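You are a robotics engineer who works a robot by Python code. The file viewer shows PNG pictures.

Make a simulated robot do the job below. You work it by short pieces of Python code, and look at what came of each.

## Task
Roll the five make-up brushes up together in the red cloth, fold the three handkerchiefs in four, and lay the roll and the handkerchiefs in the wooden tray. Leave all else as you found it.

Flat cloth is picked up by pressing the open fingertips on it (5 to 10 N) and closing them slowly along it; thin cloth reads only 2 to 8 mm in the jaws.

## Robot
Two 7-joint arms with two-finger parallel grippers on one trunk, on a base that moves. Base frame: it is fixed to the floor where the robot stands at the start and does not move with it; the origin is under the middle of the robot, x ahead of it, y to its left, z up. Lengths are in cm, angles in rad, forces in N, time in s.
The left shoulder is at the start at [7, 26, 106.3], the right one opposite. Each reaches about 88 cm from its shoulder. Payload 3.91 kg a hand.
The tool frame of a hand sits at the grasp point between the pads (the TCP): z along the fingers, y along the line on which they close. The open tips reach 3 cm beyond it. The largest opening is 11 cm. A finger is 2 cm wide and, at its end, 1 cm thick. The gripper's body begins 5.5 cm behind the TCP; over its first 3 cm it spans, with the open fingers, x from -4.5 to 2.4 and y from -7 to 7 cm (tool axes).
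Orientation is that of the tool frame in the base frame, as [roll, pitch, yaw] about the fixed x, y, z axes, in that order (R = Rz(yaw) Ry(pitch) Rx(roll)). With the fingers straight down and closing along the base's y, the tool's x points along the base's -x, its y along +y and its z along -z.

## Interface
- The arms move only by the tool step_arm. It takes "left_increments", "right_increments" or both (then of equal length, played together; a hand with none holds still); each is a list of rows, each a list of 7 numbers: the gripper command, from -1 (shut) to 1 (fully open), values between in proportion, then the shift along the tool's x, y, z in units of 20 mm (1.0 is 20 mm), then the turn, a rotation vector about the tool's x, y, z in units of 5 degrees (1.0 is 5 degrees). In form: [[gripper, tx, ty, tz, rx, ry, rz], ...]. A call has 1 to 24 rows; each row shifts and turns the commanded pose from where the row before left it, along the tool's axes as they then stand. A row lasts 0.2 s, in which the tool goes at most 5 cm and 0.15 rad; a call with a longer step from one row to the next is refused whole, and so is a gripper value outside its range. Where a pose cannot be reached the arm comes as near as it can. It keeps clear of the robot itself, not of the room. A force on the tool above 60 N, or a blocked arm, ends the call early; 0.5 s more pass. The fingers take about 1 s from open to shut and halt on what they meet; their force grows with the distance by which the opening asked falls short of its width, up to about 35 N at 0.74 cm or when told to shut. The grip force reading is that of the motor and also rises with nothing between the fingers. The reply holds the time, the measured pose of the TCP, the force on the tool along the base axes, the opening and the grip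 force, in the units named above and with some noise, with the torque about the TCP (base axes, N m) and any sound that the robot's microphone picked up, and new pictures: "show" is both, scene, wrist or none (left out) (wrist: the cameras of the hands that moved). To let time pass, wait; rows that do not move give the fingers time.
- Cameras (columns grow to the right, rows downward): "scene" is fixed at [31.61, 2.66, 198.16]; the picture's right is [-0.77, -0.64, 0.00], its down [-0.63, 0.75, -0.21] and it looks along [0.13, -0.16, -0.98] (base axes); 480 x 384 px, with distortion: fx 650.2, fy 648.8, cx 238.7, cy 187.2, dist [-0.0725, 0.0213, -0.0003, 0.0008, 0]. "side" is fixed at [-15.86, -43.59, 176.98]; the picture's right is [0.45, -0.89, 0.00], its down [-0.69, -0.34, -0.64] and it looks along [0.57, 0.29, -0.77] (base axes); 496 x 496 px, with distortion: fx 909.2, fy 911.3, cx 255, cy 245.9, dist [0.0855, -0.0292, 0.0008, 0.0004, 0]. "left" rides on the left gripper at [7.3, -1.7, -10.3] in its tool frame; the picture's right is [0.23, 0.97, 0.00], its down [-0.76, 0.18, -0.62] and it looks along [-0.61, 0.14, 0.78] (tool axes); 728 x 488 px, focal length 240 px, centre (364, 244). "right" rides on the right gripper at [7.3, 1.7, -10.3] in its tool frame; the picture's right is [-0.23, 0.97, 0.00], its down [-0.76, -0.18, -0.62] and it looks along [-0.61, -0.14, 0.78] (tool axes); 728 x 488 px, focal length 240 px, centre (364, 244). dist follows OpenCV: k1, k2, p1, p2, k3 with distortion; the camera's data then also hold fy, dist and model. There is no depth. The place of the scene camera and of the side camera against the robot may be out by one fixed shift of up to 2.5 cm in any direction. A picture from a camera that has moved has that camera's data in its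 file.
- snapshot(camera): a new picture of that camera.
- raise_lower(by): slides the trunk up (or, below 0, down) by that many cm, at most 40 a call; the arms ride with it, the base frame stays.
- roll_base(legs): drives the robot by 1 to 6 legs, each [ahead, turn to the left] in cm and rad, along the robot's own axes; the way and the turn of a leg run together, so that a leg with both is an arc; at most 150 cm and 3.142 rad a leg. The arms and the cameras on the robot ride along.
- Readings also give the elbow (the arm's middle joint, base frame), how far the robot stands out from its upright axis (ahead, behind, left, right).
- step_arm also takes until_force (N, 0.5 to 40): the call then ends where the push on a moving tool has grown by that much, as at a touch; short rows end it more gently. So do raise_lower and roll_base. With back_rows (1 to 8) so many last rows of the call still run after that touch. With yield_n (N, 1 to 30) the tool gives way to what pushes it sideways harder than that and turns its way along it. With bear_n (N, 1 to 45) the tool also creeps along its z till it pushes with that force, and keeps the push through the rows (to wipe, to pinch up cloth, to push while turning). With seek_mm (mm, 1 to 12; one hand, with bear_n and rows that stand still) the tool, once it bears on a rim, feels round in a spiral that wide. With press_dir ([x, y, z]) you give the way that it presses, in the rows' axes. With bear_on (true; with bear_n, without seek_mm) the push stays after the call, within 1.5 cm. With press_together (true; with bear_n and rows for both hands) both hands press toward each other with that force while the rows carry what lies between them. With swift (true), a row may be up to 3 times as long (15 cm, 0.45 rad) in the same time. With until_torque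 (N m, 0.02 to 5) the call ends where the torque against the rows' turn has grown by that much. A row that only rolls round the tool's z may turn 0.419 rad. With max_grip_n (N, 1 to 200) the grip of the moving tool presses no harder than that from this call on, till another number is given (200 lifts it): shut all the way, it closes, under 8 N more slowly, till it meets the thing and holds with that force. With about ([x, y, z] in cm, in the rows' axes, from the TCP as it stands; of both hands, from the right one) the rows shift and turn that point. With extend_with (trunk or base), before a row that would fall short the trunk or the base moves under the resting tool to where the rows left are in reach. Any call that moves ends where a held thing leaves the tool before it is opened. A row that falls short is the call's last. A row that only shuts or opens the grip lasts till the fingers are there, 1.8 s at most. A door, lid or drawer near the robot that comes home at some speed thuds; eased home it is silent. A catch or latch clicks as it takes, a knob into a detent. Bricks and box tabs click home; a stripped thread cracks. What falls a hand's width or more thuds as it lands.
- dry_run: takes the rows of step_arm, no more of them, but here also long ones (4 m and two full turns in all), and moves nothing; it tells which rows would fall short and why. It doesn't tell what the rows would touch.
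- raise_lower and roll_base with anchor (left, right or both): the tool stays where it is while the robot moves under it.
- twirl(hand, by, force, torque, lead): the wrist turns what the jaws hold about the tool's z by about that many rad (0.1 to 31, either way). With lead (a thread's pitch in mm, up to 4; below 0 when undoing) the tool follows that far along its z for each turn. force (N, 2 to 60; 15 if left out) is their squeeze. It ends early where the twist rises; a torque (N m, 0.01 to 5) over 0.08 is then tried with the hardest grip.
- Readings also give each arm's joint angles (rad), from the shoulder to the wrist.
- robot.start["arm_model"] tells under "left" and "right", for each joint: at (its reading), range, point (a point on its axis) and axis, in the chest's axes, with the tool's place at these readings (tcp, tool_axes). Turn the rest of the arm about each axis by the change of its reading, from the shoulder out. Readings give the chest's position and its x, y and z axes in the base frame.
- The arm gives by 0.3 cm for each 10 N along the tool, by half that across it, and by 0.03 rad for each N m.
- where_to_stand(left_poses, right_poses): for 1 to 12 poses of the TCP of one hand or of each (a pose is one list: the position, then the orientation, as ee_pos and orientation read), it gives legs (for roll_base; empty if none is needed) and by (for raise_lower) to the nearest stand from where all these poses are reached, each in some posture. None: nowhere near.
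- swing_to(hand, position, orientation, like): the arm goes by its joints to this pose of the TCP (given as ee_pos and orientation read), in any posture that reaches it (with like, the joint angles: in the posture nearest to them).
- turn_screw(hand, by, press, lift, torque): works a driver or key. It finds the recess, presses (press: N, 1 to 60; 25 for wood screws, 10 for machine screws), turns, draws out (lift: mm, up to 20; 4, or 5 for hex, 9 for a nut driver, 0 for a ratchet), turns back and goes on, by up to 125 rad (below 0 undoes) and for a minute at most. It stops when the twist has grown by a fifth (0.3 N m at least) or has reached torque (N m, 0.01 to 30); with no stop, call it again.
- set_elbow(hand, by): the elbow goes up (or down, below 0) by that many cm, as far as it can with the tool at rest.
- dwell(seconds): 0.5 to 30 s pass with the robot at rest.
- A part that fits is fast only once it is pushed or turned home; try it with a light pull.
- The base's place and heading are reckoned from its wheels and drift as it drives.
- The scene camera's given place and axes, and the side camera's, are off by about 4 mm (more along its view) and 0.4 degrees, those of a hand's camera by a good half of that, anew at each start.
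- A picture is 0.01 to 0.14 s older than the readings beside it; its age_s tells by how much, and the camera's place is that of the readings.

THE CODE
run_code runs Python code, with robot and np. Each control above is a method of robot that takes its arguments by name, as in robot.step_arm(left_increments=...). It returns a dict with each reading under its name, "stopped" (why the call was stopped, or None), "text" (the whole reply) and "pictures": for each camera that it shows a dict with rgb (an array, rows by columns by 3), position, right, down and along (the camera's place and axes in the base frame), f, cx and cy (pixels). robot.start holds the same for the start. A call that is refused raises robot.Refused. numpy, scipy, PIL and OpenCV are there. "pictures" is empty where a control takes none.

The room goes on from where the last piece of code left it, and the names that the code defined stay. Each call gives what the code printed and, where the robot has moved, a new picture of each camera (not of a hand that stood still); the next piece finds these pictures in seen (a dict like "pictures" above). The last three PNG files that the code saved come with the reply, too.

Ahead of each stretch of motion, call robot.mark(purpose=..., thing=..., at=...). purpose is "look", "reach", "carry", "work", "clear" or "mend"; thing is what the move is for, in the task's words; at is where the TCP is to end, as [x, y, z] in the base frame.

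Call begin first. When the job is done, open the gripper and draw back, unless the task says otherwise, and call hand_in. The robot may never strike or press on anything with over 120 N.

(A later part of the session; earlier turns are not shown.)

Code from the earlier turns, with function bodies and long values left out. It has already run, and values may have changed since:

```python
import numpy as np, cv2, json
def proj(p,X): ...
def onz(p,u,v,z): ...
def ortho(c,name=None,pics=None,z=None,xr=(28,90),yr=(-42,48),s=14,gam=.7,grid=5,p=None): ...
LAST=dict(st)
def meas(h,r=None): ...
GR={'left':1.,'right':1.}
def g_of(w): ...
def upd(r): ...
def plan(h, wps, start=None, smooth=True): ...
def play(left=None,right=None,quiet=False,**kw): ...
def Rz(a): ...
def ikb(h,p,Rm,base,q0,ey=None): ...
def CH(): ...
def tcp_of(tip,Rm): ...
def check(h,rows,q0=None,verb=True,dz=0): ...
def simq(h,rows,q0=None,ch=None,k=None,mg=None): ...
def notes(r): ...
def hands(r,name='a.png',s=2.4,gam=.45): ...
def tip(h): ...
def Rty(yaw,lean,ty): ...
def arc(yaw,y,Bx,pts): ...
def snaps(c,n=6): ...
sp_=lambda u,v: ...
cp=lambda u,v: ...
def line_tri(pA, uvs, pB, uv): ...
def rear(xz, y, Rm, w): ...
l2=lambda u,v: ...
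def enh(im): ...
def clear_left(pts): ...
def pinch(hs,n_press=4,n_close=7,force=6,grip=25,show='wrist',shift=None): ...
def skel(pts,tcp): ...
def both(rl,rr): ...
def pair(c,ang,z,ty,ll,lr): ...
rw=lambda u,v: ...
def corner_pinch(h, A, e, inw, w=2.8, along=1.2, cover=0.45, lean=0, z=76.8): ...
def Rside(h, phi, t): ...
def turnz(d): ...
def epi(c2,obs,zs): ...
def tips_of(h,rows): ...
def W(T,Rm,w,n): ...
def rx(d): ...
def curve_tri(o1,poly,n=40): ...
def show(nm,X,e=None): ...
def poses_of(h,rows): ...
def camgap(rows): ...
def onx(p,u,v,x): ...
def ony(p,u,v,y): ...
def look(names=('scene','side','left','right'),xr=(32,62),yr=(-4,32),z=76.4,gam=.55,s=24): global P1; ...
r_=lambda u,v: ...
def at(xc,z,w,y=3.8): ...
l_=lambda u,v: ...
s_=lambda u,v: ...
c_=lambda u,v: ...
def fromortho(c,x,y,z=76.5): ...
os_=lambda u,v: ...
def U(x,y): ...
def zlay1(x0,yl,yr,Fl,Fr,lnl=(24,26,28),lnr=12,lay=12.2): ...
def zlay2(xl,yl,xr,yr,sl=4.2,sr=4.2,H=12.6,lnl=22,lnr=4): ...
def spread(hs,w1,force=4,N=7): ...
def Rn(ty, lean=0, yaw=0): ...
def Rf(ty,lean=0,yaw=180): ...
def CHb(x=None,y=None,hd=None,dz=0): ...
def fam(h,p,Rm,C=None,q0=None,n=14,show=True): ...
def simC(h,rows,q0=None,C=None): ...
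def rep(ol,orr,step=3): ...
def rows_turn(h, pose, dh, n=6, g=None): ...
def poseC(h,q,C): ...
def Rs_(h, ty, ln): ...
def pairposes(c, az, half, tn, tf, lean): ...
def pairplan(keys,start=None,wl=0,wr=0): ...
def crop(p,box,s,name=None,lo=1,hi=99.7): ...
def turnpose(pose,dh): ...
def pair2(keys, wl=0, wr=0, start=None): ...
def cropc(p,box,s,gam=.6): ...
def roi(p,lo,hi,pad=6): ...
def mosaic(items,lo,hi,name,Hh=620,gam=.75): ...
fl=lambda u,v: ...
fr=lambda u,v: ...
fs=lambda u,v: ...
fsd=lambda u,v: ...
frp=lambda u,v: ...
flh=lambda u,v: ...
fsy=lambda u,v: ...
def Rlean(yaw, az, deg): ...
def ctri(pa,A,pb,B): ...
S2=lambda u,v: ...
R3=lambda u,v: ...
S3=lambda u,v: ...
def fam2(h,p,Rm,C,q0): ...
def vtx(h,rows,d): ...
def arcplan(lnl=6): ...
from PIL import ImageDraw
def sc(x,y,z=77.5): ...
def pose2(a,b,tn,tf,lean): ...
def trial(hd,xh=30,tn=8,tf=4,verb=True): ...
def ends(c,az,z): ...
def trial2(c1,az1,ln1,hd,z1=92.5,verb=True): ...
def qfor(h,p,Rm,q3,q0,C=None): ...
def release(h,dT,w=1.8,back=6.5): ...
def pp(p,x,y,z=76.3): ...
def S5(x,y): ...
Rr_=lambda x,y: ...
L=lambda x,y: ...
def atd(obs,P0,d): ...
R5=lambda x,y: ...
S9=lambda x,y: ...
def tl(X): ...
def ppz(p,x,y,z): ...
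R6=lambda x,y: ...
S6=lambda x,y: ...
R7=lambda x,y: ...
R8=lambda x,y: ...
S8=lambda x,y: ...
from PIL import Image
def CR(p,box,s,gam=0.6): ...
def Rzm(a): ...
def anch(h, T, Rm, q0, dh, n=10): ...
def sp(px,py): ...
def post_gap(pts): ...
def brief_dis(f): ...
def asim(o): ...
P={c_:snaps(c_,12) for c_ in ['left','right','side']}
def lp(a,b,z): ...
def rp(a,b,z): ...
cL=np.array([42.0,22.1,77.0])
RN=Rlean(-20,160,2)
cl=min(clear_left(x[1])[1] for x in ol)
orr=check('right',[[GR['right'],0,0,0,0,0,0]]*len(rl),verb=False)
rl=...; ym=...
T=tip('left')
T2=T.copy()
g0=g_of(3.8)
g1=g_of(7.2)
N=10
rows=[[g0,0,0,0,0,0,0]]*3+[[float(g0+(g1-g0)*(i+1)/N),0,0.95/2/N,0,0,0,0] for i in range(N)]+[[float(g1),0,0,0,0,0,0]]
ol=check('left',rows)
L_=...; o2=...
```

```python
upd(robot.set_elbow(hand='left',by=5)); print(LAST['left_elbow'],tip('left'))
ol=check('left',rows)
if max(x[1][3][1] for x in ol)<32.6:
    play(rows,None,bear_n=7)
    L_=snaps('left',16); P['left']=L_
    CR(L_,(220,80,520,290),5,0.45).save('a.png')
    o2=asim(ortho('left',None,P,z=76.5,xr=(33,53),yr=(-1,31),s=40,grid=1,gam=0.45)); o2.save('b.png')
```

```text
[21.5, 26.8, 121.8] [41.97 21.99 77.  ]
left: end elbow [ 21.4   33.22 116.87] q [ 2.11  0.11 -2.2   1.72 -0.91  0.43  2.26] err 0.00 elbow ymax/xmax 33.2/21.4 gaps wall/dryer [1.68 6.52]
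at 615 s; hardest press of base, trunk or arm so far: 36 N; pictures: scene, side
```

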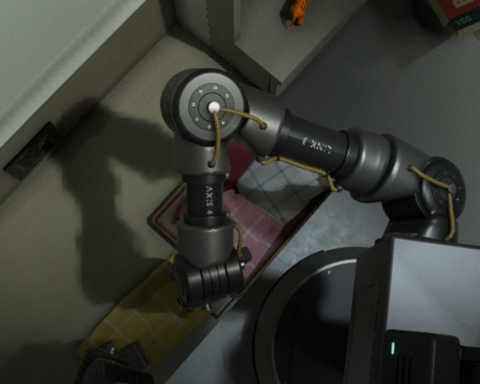

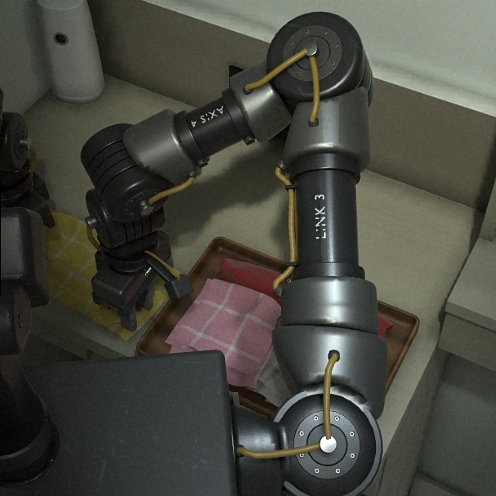

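```python
L_=snaps('left',16)
CR(L_,(480,0,728,340),3,0.35).save('a.png')
for u,v in [(728,88),(555,322),(640,208)]: print(np.round(onz(L_,u,v,76.1),1))
N=7
rows=[[g0,0,0,0,0,0,0]]*2+[[float(g0+(g1-g0)*(i+1)/N),0,0.6/2/N,0,0,0,0] for i in range(N)]
ol=check('left',rows); print([round(float(x[1][3][1]),1) for x in ol])
```

```text
[38.  40.3 76.1]
[58.8 40.1 76.1]
[44.9 40.3 76.1]
left: end elbow [ 21.39  32.42 117.7 ] q [ 2.14  0.09 -2.24  1.74 -0.85  0.44  2.29] err 0.00 elbow ymax/xmax 32.4/21.4 gaps wall/dryer [2.48 6.72]
[28.0, 28.9, 29.7, 30.4, 31.0, 31.4, 31.8, 32.2, 32.4]
at 615 s; hardest press of base, trunk or arm so far: 36 N; pictures: a.png
```

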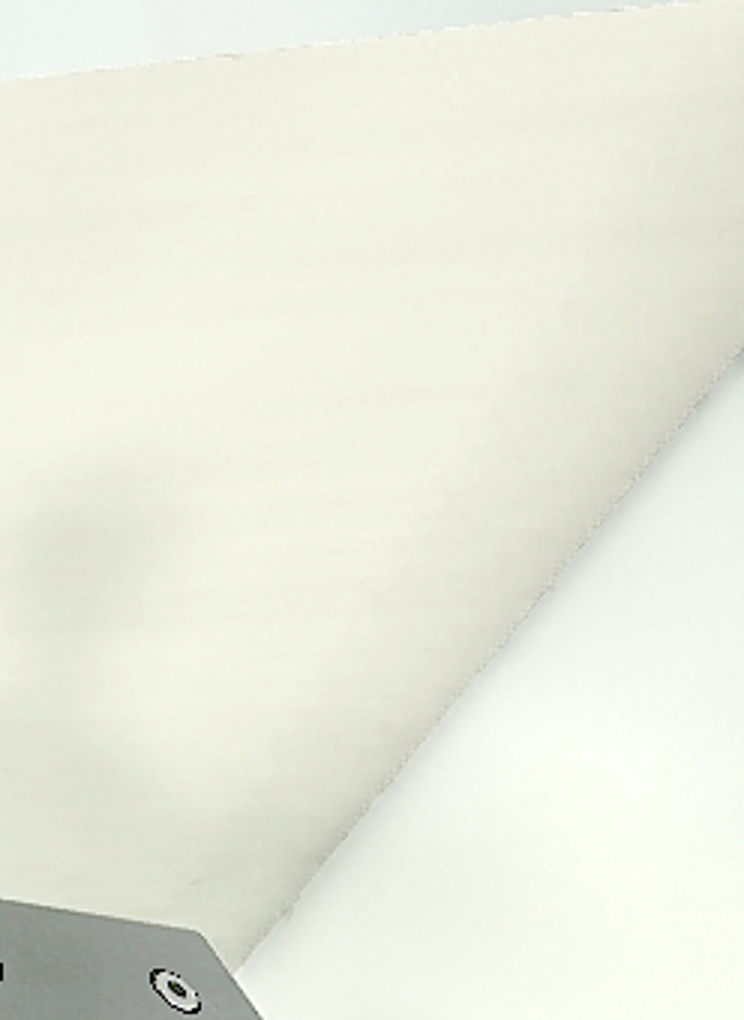

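```python
print(np.round(onz(L_,728,116.7,76.1),1),np.round(onz(L_,559.3,323,76.1),1))
robot.mark(purpose='mend',thing='yellow handkerchief, twisted left corner',at=[42.1,22.5,79.2])
play([[g0,0,0,0,0,0,0]]+rows,None,bear_n=7)
L_=snaps('left',16); P['left']=L_
CR(L_,(220,80,520,290),5,0.45).save('a.png')
o2=asim(ortho('left',None,P,z=76.5,xr=(33,53),yr=(-1,31),s=40,grid=1,gam=0.45)); o2.save('b.png')
```

```text
[39.4 41.4 76.1] [59.  40.6 76.1]
left pos [42.15 22.45 79.2 ] F [-0.3 -0.7  6.8] w 7.19 gf 0.1 elb [ 21.9  27.1 121.1] q [ 2.26 -0.05 -2.54  1.77 -0.47  0.49  2.44]
at 617 s; hardest press of base, trunk or arm so far: 36 N; pictures: scene, left, side, a.png, b.png
```

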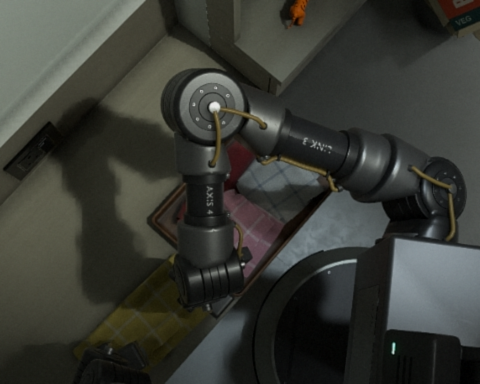

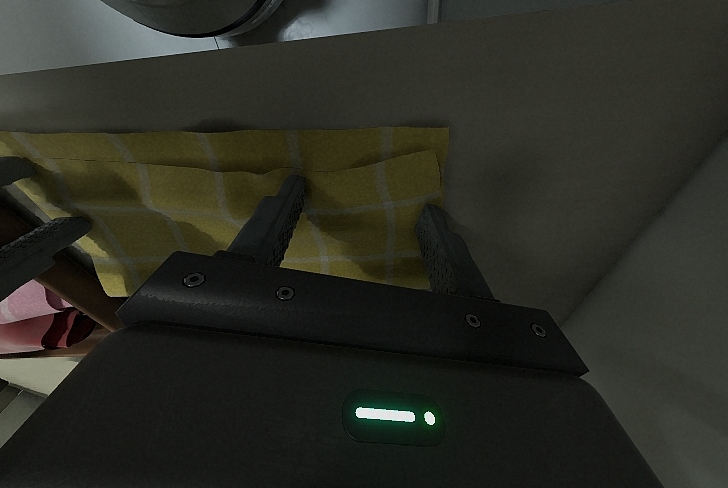

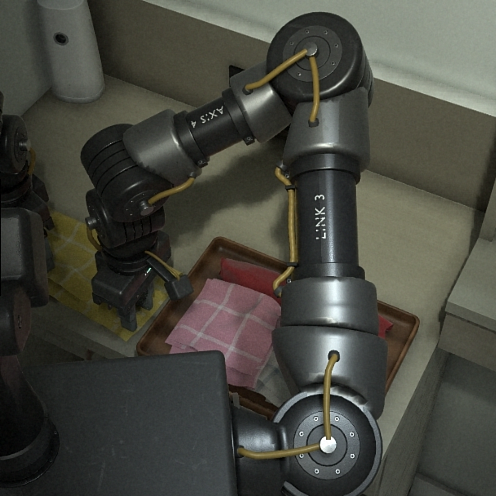

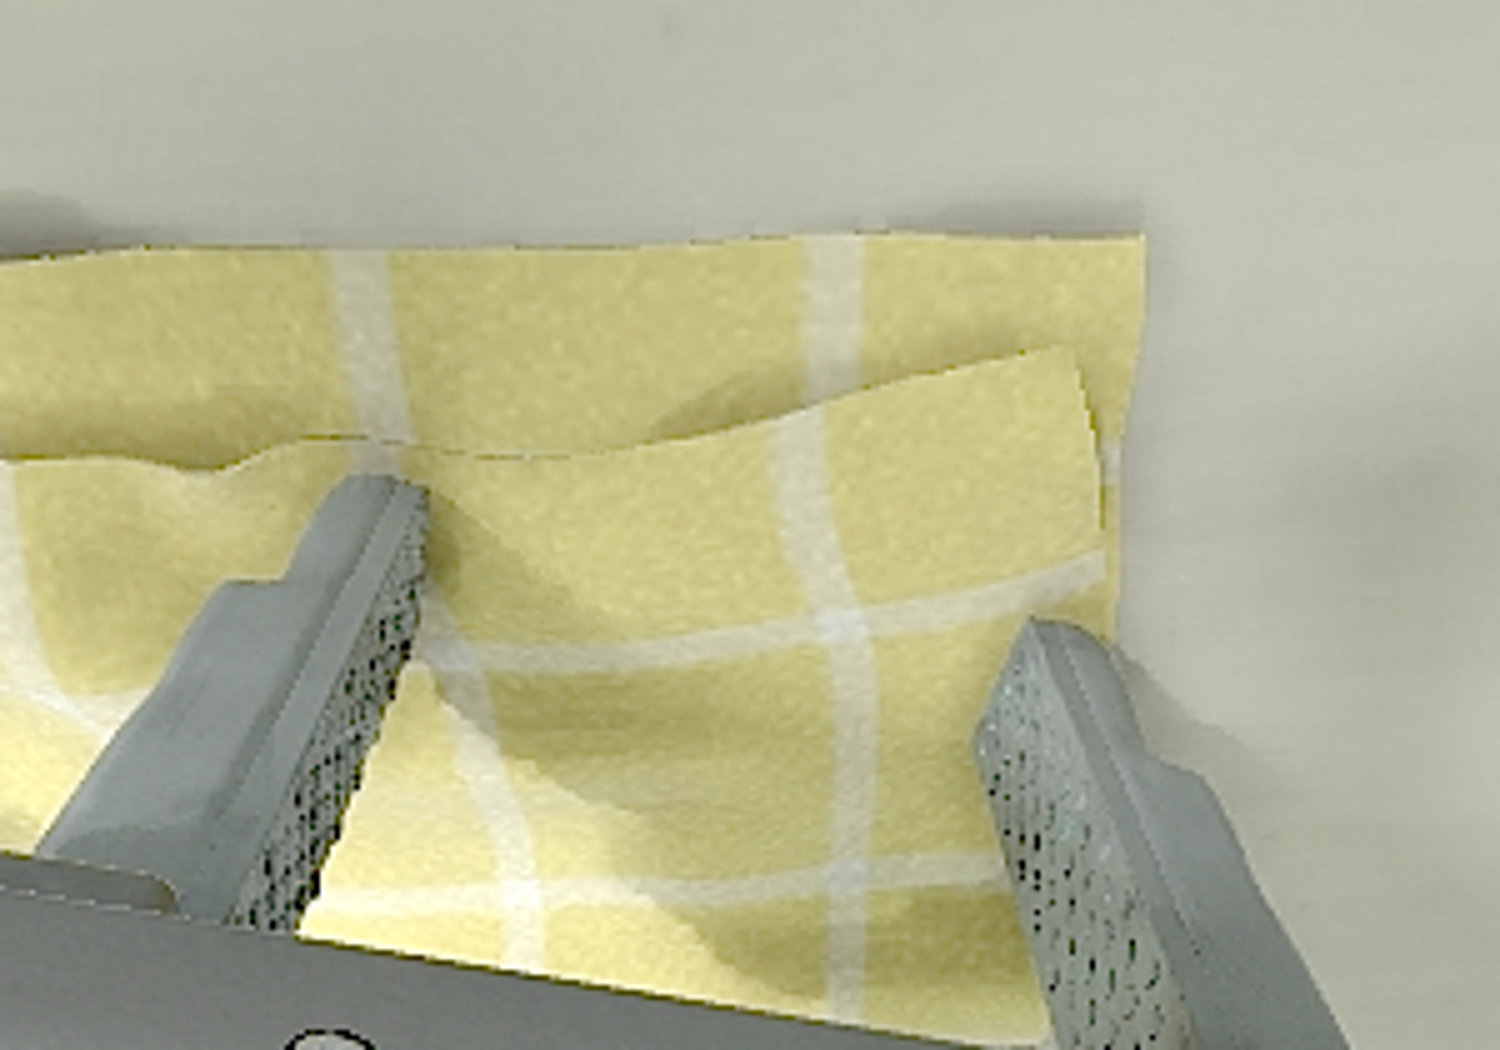

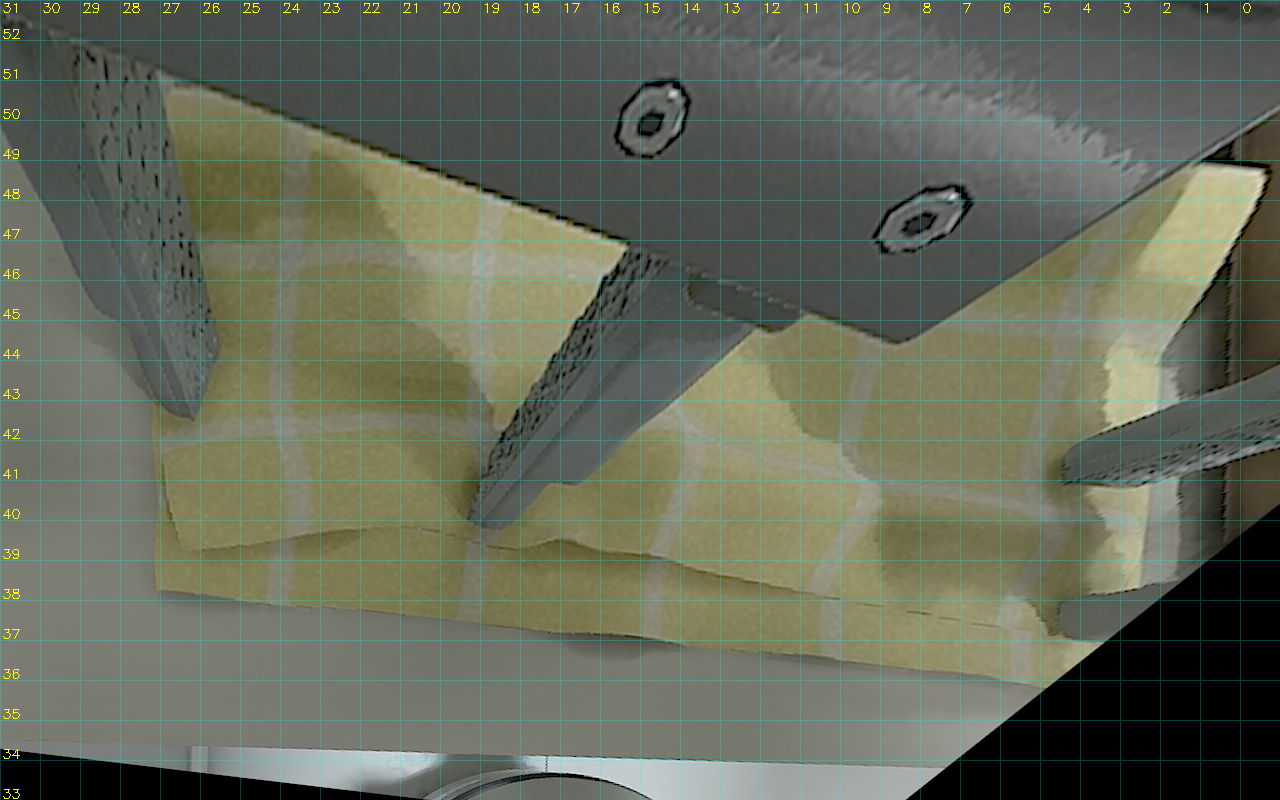

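```python
TL=tip('left');TR=tip('right');RLc=meas('left')[1];RRc=meas('right')[1]
RN=Rn(4,0,-5.7); RF=Rf(6,0,174.3)
cN=np.array([37.3,14.2,76.95]); cF=np.array([48.3,13.05,76.95])
kl=[W(TL+np.array([0,-0.2,2.8]),Rlean(-19,200,3),7.0,3),W([38.5,18,81],Rn(4,-3,-10),4.5,6),W(cN+np.array([-0.3,0,3.6]),RN,3.5,6),W(cN+np.array([0,0,2.4]),RN,3.5,4)]
kr=[W(TR+np.array([0.2,0,3.0]),Rty(92,3,0),2.9,3),W([46,4,81.5],Rlean(135,330,4),3.5,6),W([48.8,8.5,81],RF,3.5,6),W(cF+np.array([0,0,2.4]),RF,3.5,4)]
rl=plan('left',kl); rr=plan('right',kr)
ol=check('left',rl,verb=False); orr=check('right',rr,verb=False); ok=both(rl,rr); cl=min(clear_left(x[1])[1] for x in ol); pg=min(post_gap(x[1]) for x in orr); ym=max(x[1][3][1] for x in ol); print(cl,pg,ym)
rep(ol,orr,2)
print(max(np.linalg.norm(r[4:])*5 for r in np.array(rr)))
```

```text
left: end elbow [ 21.16  30.74 119.43] q [ 2.17  0.07 -2.01  2.   -0.95  0.32  2.84] err 0.00 elbow ymax/xmax 30.7/21.6 gaps wall/dryer [4.16 6.76]
right: end elbow [ 49.38 -11.01 115.8 ] q [ 2.07  0.03 -2.1   1.52 -1.03  0.62  0.6 ] err 0.00 elbow ymax/xmax -11.0/52.8
arm-arm min 12.7 end 12.7
dry: every row is in reach
6.761957174539399 11.79870000048566 30.73674354635422
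0 [ 2.25 -0.02 -2.48  1.77 -0.55  0.48  2.42] [ 22.  28. 121.] 0.0 | [ 2.04  0.2  -1.88  2.19 -1.11  0.21  2.55] [ 53. -16. 115.] 0.0 19.9
2 [ 2.26  0.02 -2.37  1.77 -0.69  0.49  2.4 ] [ 21.  29. 121.] 0.0 | [ 2.08  0.22 -1.85  2.19 -1.11  0.27  2.49] [ 52. -17. 117.] 0.0 19.3
4 [ 2.25  0.05 -2.28  1.81 -0.79  0.46  2.46] [ 20.  30. 121.] 0.0 | [ 2.1   0.25 -1.87  2.14 -1.11  0.33  2.17] [ 52. -19. 117.] 0.0 18.2
6 [ 2.27  0.07 -2.2   1.89 -0.84  0.42  2.57] [ 20.  30. 122.] 0.0 | [ 2.12  0.28 -1.9   2.05 -1.11  0.39  1.8 ] [ 53. -20. 117.] 0.0 16.9
8 [ 2.28  0.06 -2.16  1.95 -0.86  0.39  2.69] [ 20.  30. 122.] 0.0 | [ 2.12  0.29 -1.95  1.96 -1.1   0.44  1.45] [ 53. -20. 118.] 0.0 16.4
10 [ 2.27  0.06 -2.12  1.98 -0.87  0.38  2.75] [ 20.  30. 122.] 0.0 | [ 2.12  0.26 -1.99  1.88 -1.09  0.48  1.16] [ 53. -19. 118.] 0.0 15.8
12 [ 2.25  0.06 -2.07  2.01 -0.89  0.37  2.82] [ 20.  30. 122.] 0.0 | [ 2.12  0.22 -2.04  1.78 -1.06  0.53  0.88] [ 52. -18. 118.] 0.0 15.1
14 [ 2.23  0.07 -2.04  2.01 -0.9   0.36  2.85] [ 20.  30. 121.] 0.0 | [ 2.12  0.15 -2.08  1.68 -1.04  0.59  0.62] [ 51. -15. 118.] 0.0 14.6
16 [ 2.2   0.07 -2.03  2.01 -0.93  0.34  2.85] [ 21.  30. 120.] 0.0 | [ 2.09  0.08 -2.09  1.59 -1.03  0.61  0.61] [ 50. -13. 117.] 0.0 13.4
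18 [ 2.17  0.07 -2.01  2.   -0.95  0.32  2.84] [ 21.  31. 119.] 0.0 | [ 2.07  0.03 -2.1   1.52 -1.03  0.62  0.6 ] [ 49. -11. 116.] 0.0 12.7
18 [ 2.17  0.07 -2.01  2.   -0.95  0.32  2.84] [ 21.  31. 119.] 0.0 | [ 2.07  0.03 -2.1   1.52 -1.03  0.62  0.6 ] [ 49. -11. 116.] 0.0 12.7
7.175544228433752
at 617 s; hardest press of base, trunk or arm so far: 36 N; pictures: scene, side
```

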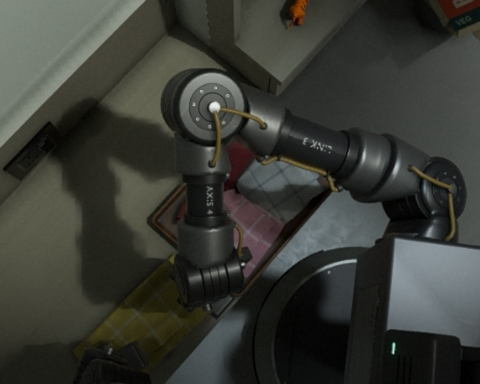

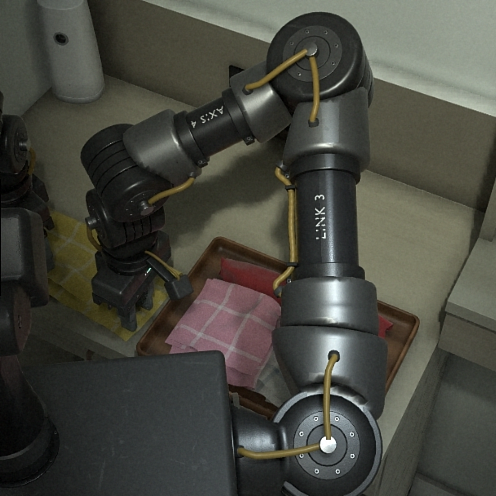

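```python
RN=Rn(4.5,0,-5.7); RF=Rf(7,0,174.3)
kl=[W(TL+np.array([0,-0.2,2.8]),Rlean(-19,200,3),7.0,3),W([38.5,18,81],Rn(4,-3,-10),4.5,6),W(cN+np.array([-0.3,0,3.6]),RN,3.5,6),W(cN+np.array([0,0,2.6]),RN,3.5,4)]
kr=[W(TR+np.array([0.2,0,3.0]),Rty(92,3,0),2.9,3),W([46,4,81.5],Rlean(135,330,4),3.5,6),W([48.8,8.5,81],RF,3.5,6),W(cF+np.array([0,0,2.6]),RF,3.5,4)]
rl=plan('left',kl); rr=plan('right',kr)
ol=check('left',rl,verb=False); ok=both(rl,rr); cl=min(clear_left(x[1])[1] for x in ol); ym=max(x[1][3][1] for x in ol)
if ok and cl>2 and ym<33:
    robot.mark(purpose='reach',thing='yellow handkerchief, middle line',at=[48.6,13,80])
    play(rl,rr)
    P={c_:snaps(c_,12) for c_ in ['left','right','side']}
    o1=asim(ortho('left',None,P,z=76.5,xr=(33,53),yr=(-1,31),s=40,grid=1,gam=0.45)); o1.save('a.png')
    o2=asim(ortho('right',None,P,z=76.6,xr=(33,53),yr=(-1,31),s=40,grid=1,gam=0.5)); o2.save('b.png')
```

```text
left: end elbow [ 21.    30.8  119.59] q [ 2.18  0.07 -2.01  2.01 -0.95  0.32  2.84] err 0.00 elbow ymax/xmax 30.8/21.6 gaps wall/dryer [4.1  6.76]
right: end elbow [ 49.46 -11.11 115.78] q [ 2.07  0.03 -2.1   1.51 -1.02  0.64  0.59] err 0.00 elbow ymax/xmax -11.1/52.8
arm-arm min 13.0 end 13.0
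dry: every row is in reach
left pos [37.05 14.31 82.2 ] F [ 0.5  0.4 -0.1] w 3.5 gf 0.0 elb [ 20.8  29.5 121.1] q [ 2.23  0.04 -2.1   2.02 -0.84  0.32  2.86]
right pos [48.69 13.05 82.23] F [-0.2  0.3 -0.9] w 3.43 gf 0.0 elb [ 49.9 -11.2 115.4] q [ 2.06  0.04 -2.09  1.52 -1.03  0.62  0.58]
at 622 s; hardest press of base, trunk or arm so far: 36 N; pictures: scene, right, left, side, a.png, b.png
```

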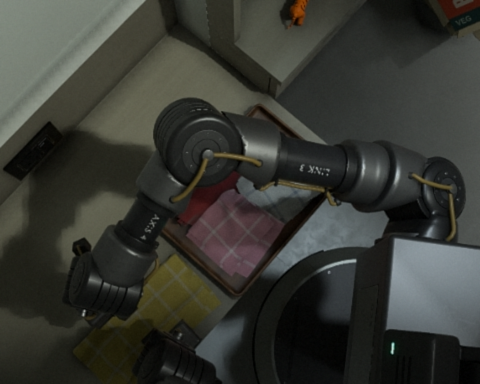

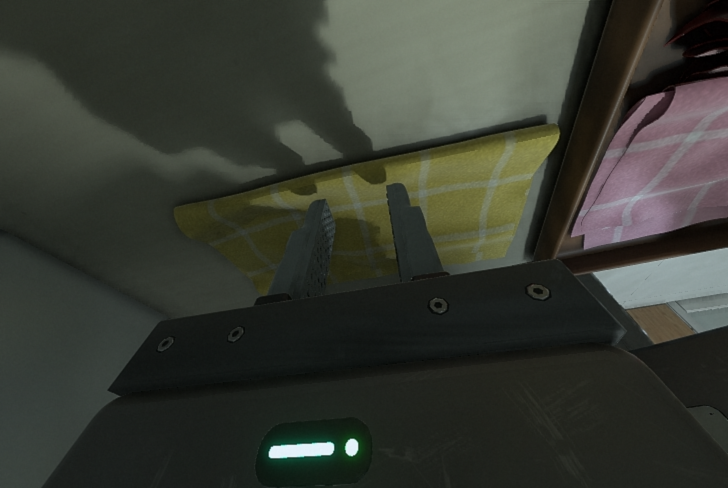

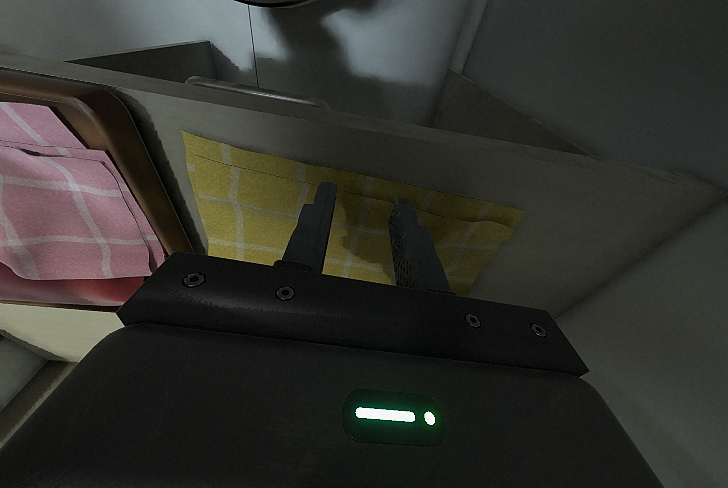

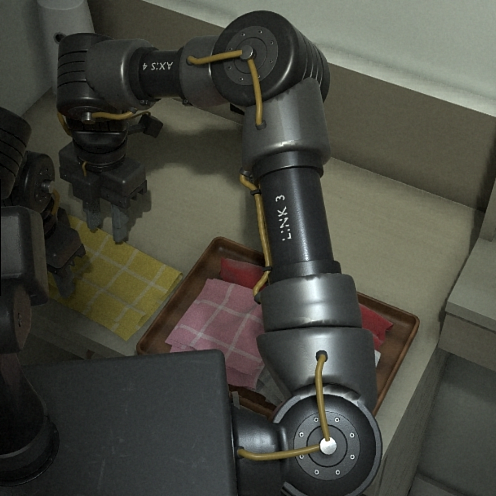

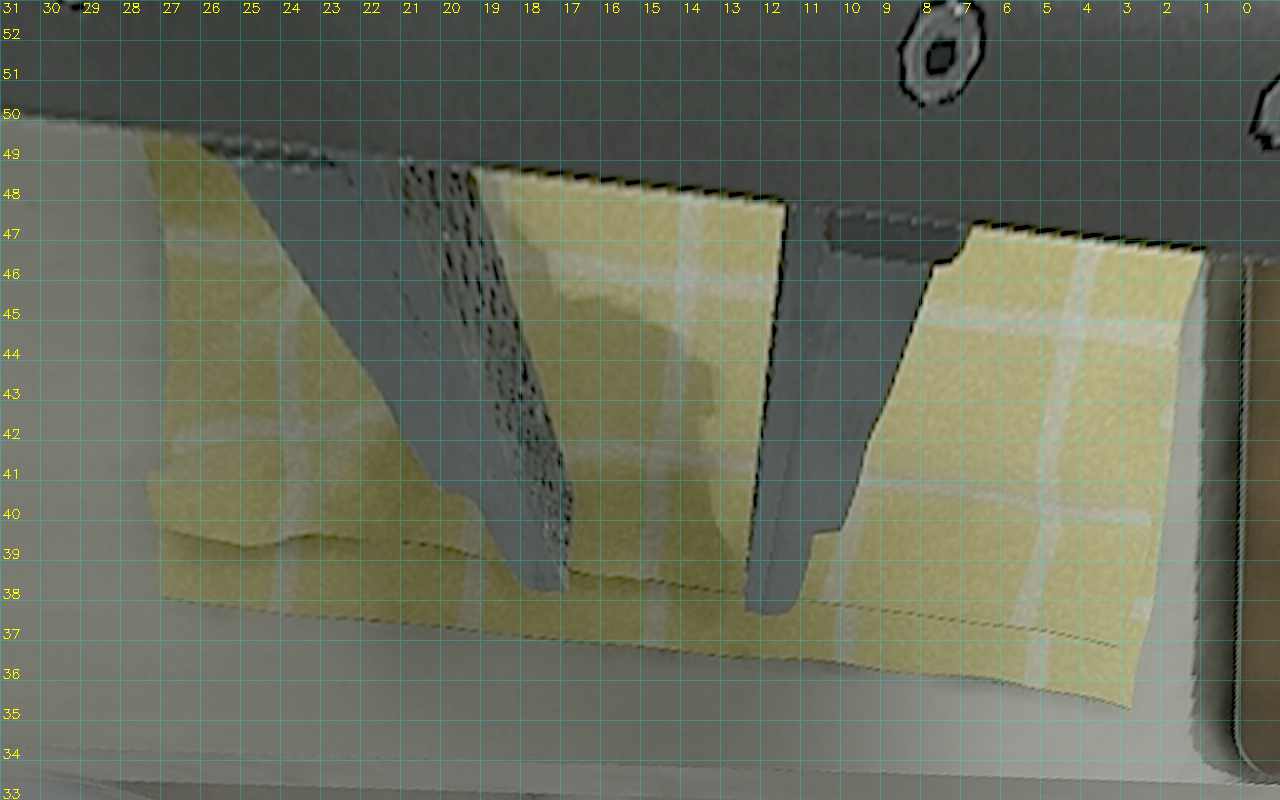

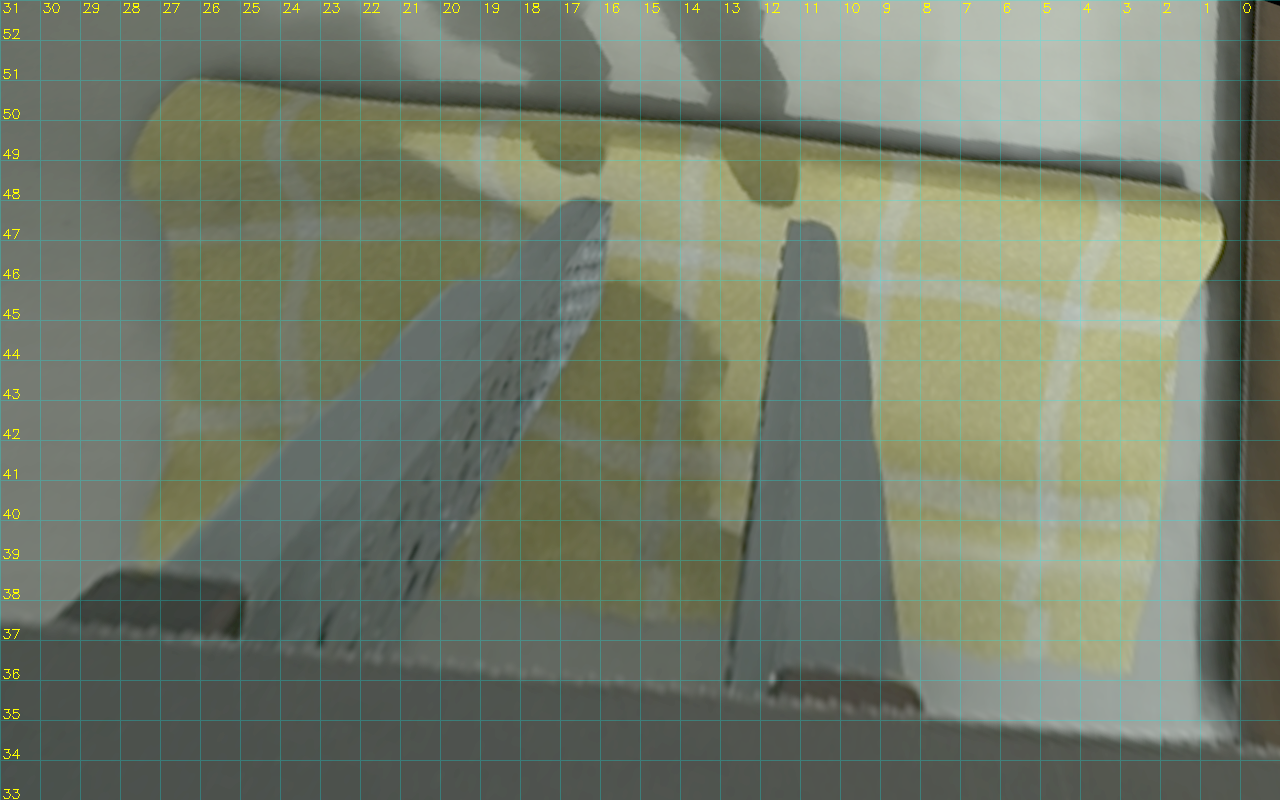

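```python
cN=np.array([37.2,14.25,76.9]); cF=np.array([48.25,13.3,77.0])
rl=plan('left',[W(cN,RN,3.5,4)]); rr=plan('right',[W(cF,RF,3.5,4)])
ok=both(rl,rr)
if ok:
    play(rl,rr,quiet=True)
    r=pinch(['left','right'],n_press=3,n_close=8,force=7,grip=30)
    P={c_:snaps(c_,10) for c_ in ['left','right','side']}
    a=CR(P['left'],(240,130,490,290),4,0.45); b=CR(P['right'],(230,130,480,290),4,0.5)
    im=Image.new('RGB',(1000,1280)); im.paste(a,(0,0)); im.paste(b,(0,640)); im.save('a.png')
    CR(P['side'],(30,190,200,345),6,0.55).save('b.png')
```

```text
left: end elbow [ 22.05  30.4  118.69] q [ 2.15  0.05 -2.08  2.02 -0.89  0.26  2.86] err 0.00 elbow ymax/xmax 30.4/22.0 gaps wall/dryer [ 4.5  11.94]
right: end elbow [ 50.19 -10.51 113.96] q [ 2.02  0.03 -2.1   1.51 -1.02  0.58  0.59] err 0.00 elbow ymax/xmax -10.5/50.2
arm-arm min 13.1 end 13.1
dry: every row is in reach
left pos [36.99 14.2  79.09] F [1.9 0.  7.1] w 0.0 gf 22.1 elb [ 22.3  29.7 118.9] q [ 2.17  0.03 -2.13  2.03 -0.83  0.24  2.87]
right pos [48.44 13.3  79.21] F [-1.   1.2  6.1] w 0.0 gf 25.3 elb [ 50.5 -10.5 113.3] q [ 2.    0.04 -2.09  1.51 -1.02  0.56  0.6 ]
at 628 s; hardest press of base, trunk or arm so far: 36 N; pictures: scene, right, left, side, a.png, b.png
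```

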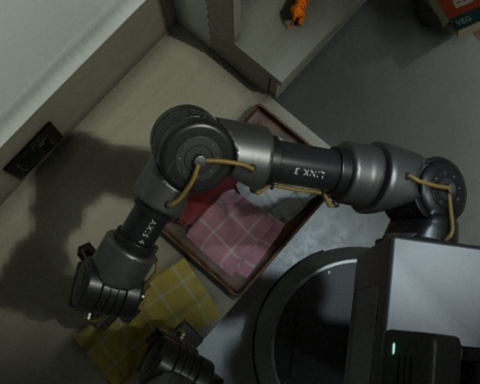

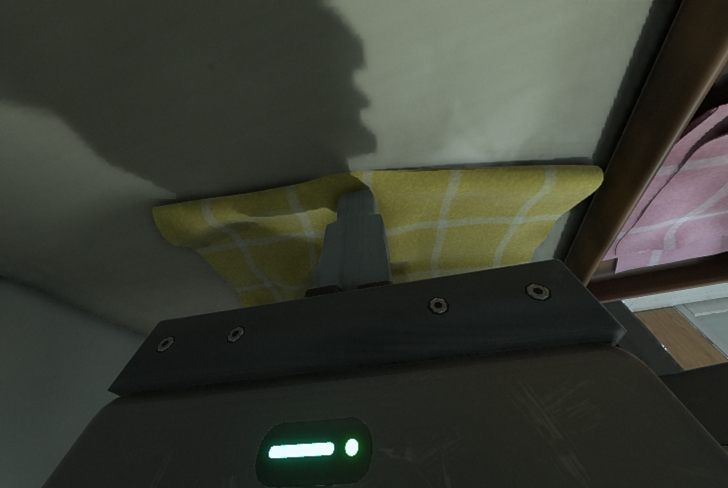

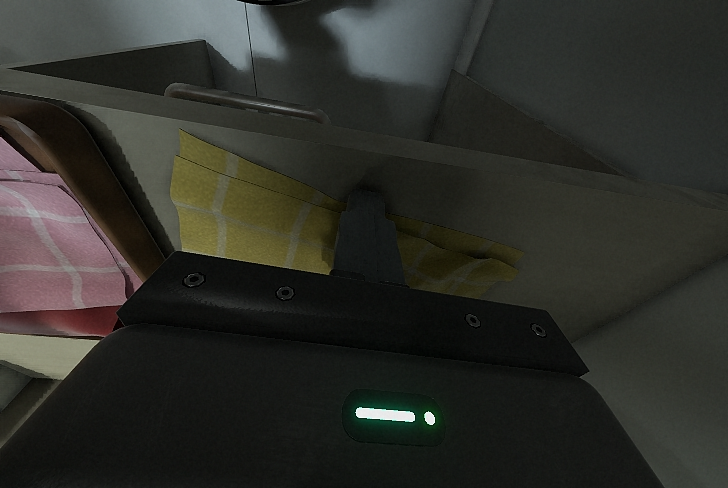

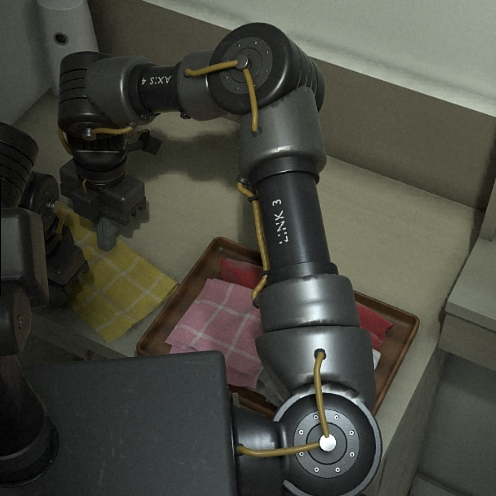

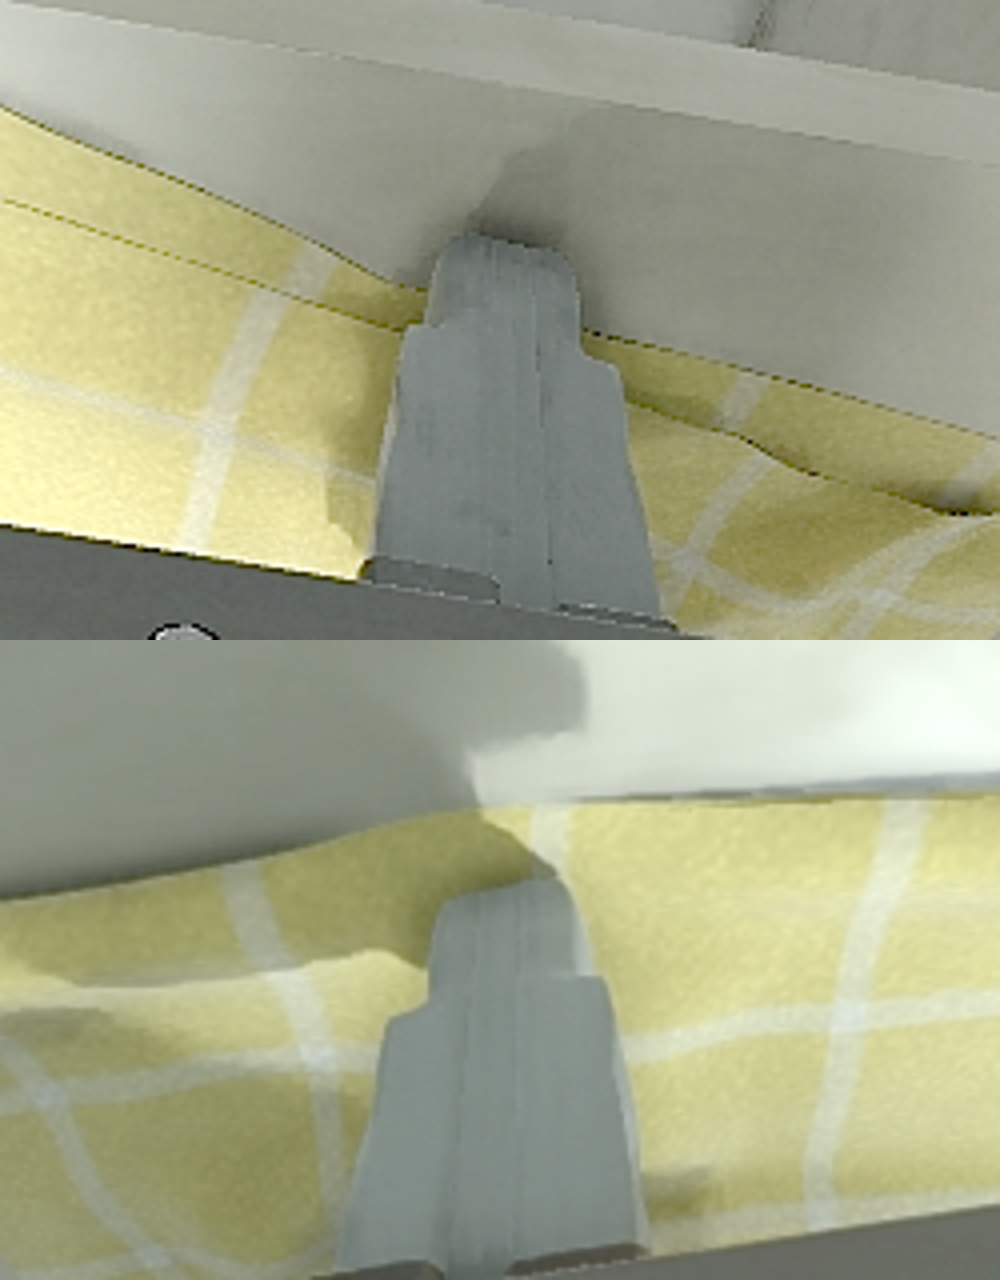

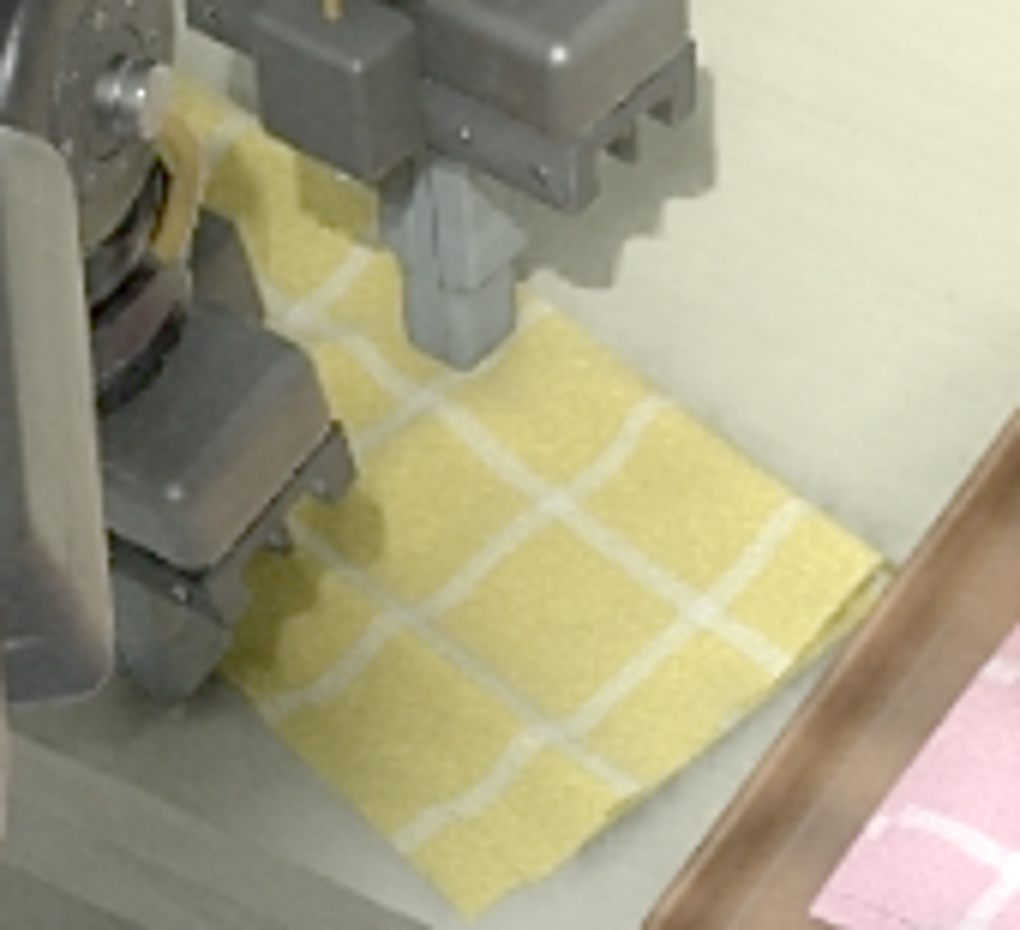

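```python
P={c_:snaps(c_,20) for c_ in ['left','right','side','scene']}
o1=asim(ortho('left',None,P,z=76.5,xr=(32,53),yr=(-1,31),s=40,grid=1,gam=0.45)); o1.save('a.png')
o2=asim(ortho('right',None,P,z=76.6,xr=(32,53),yr=(-1,31),s=40,grid=1,gam=0.5)); o2.save('b.png')
CR(P['scene'],(65,245,230,384),7,0.5).save('c.png')
```

```text
at 628 s; hardest press of base, trunk or arm so far: 36 N; pictures: a.png, b.png, c.png
```

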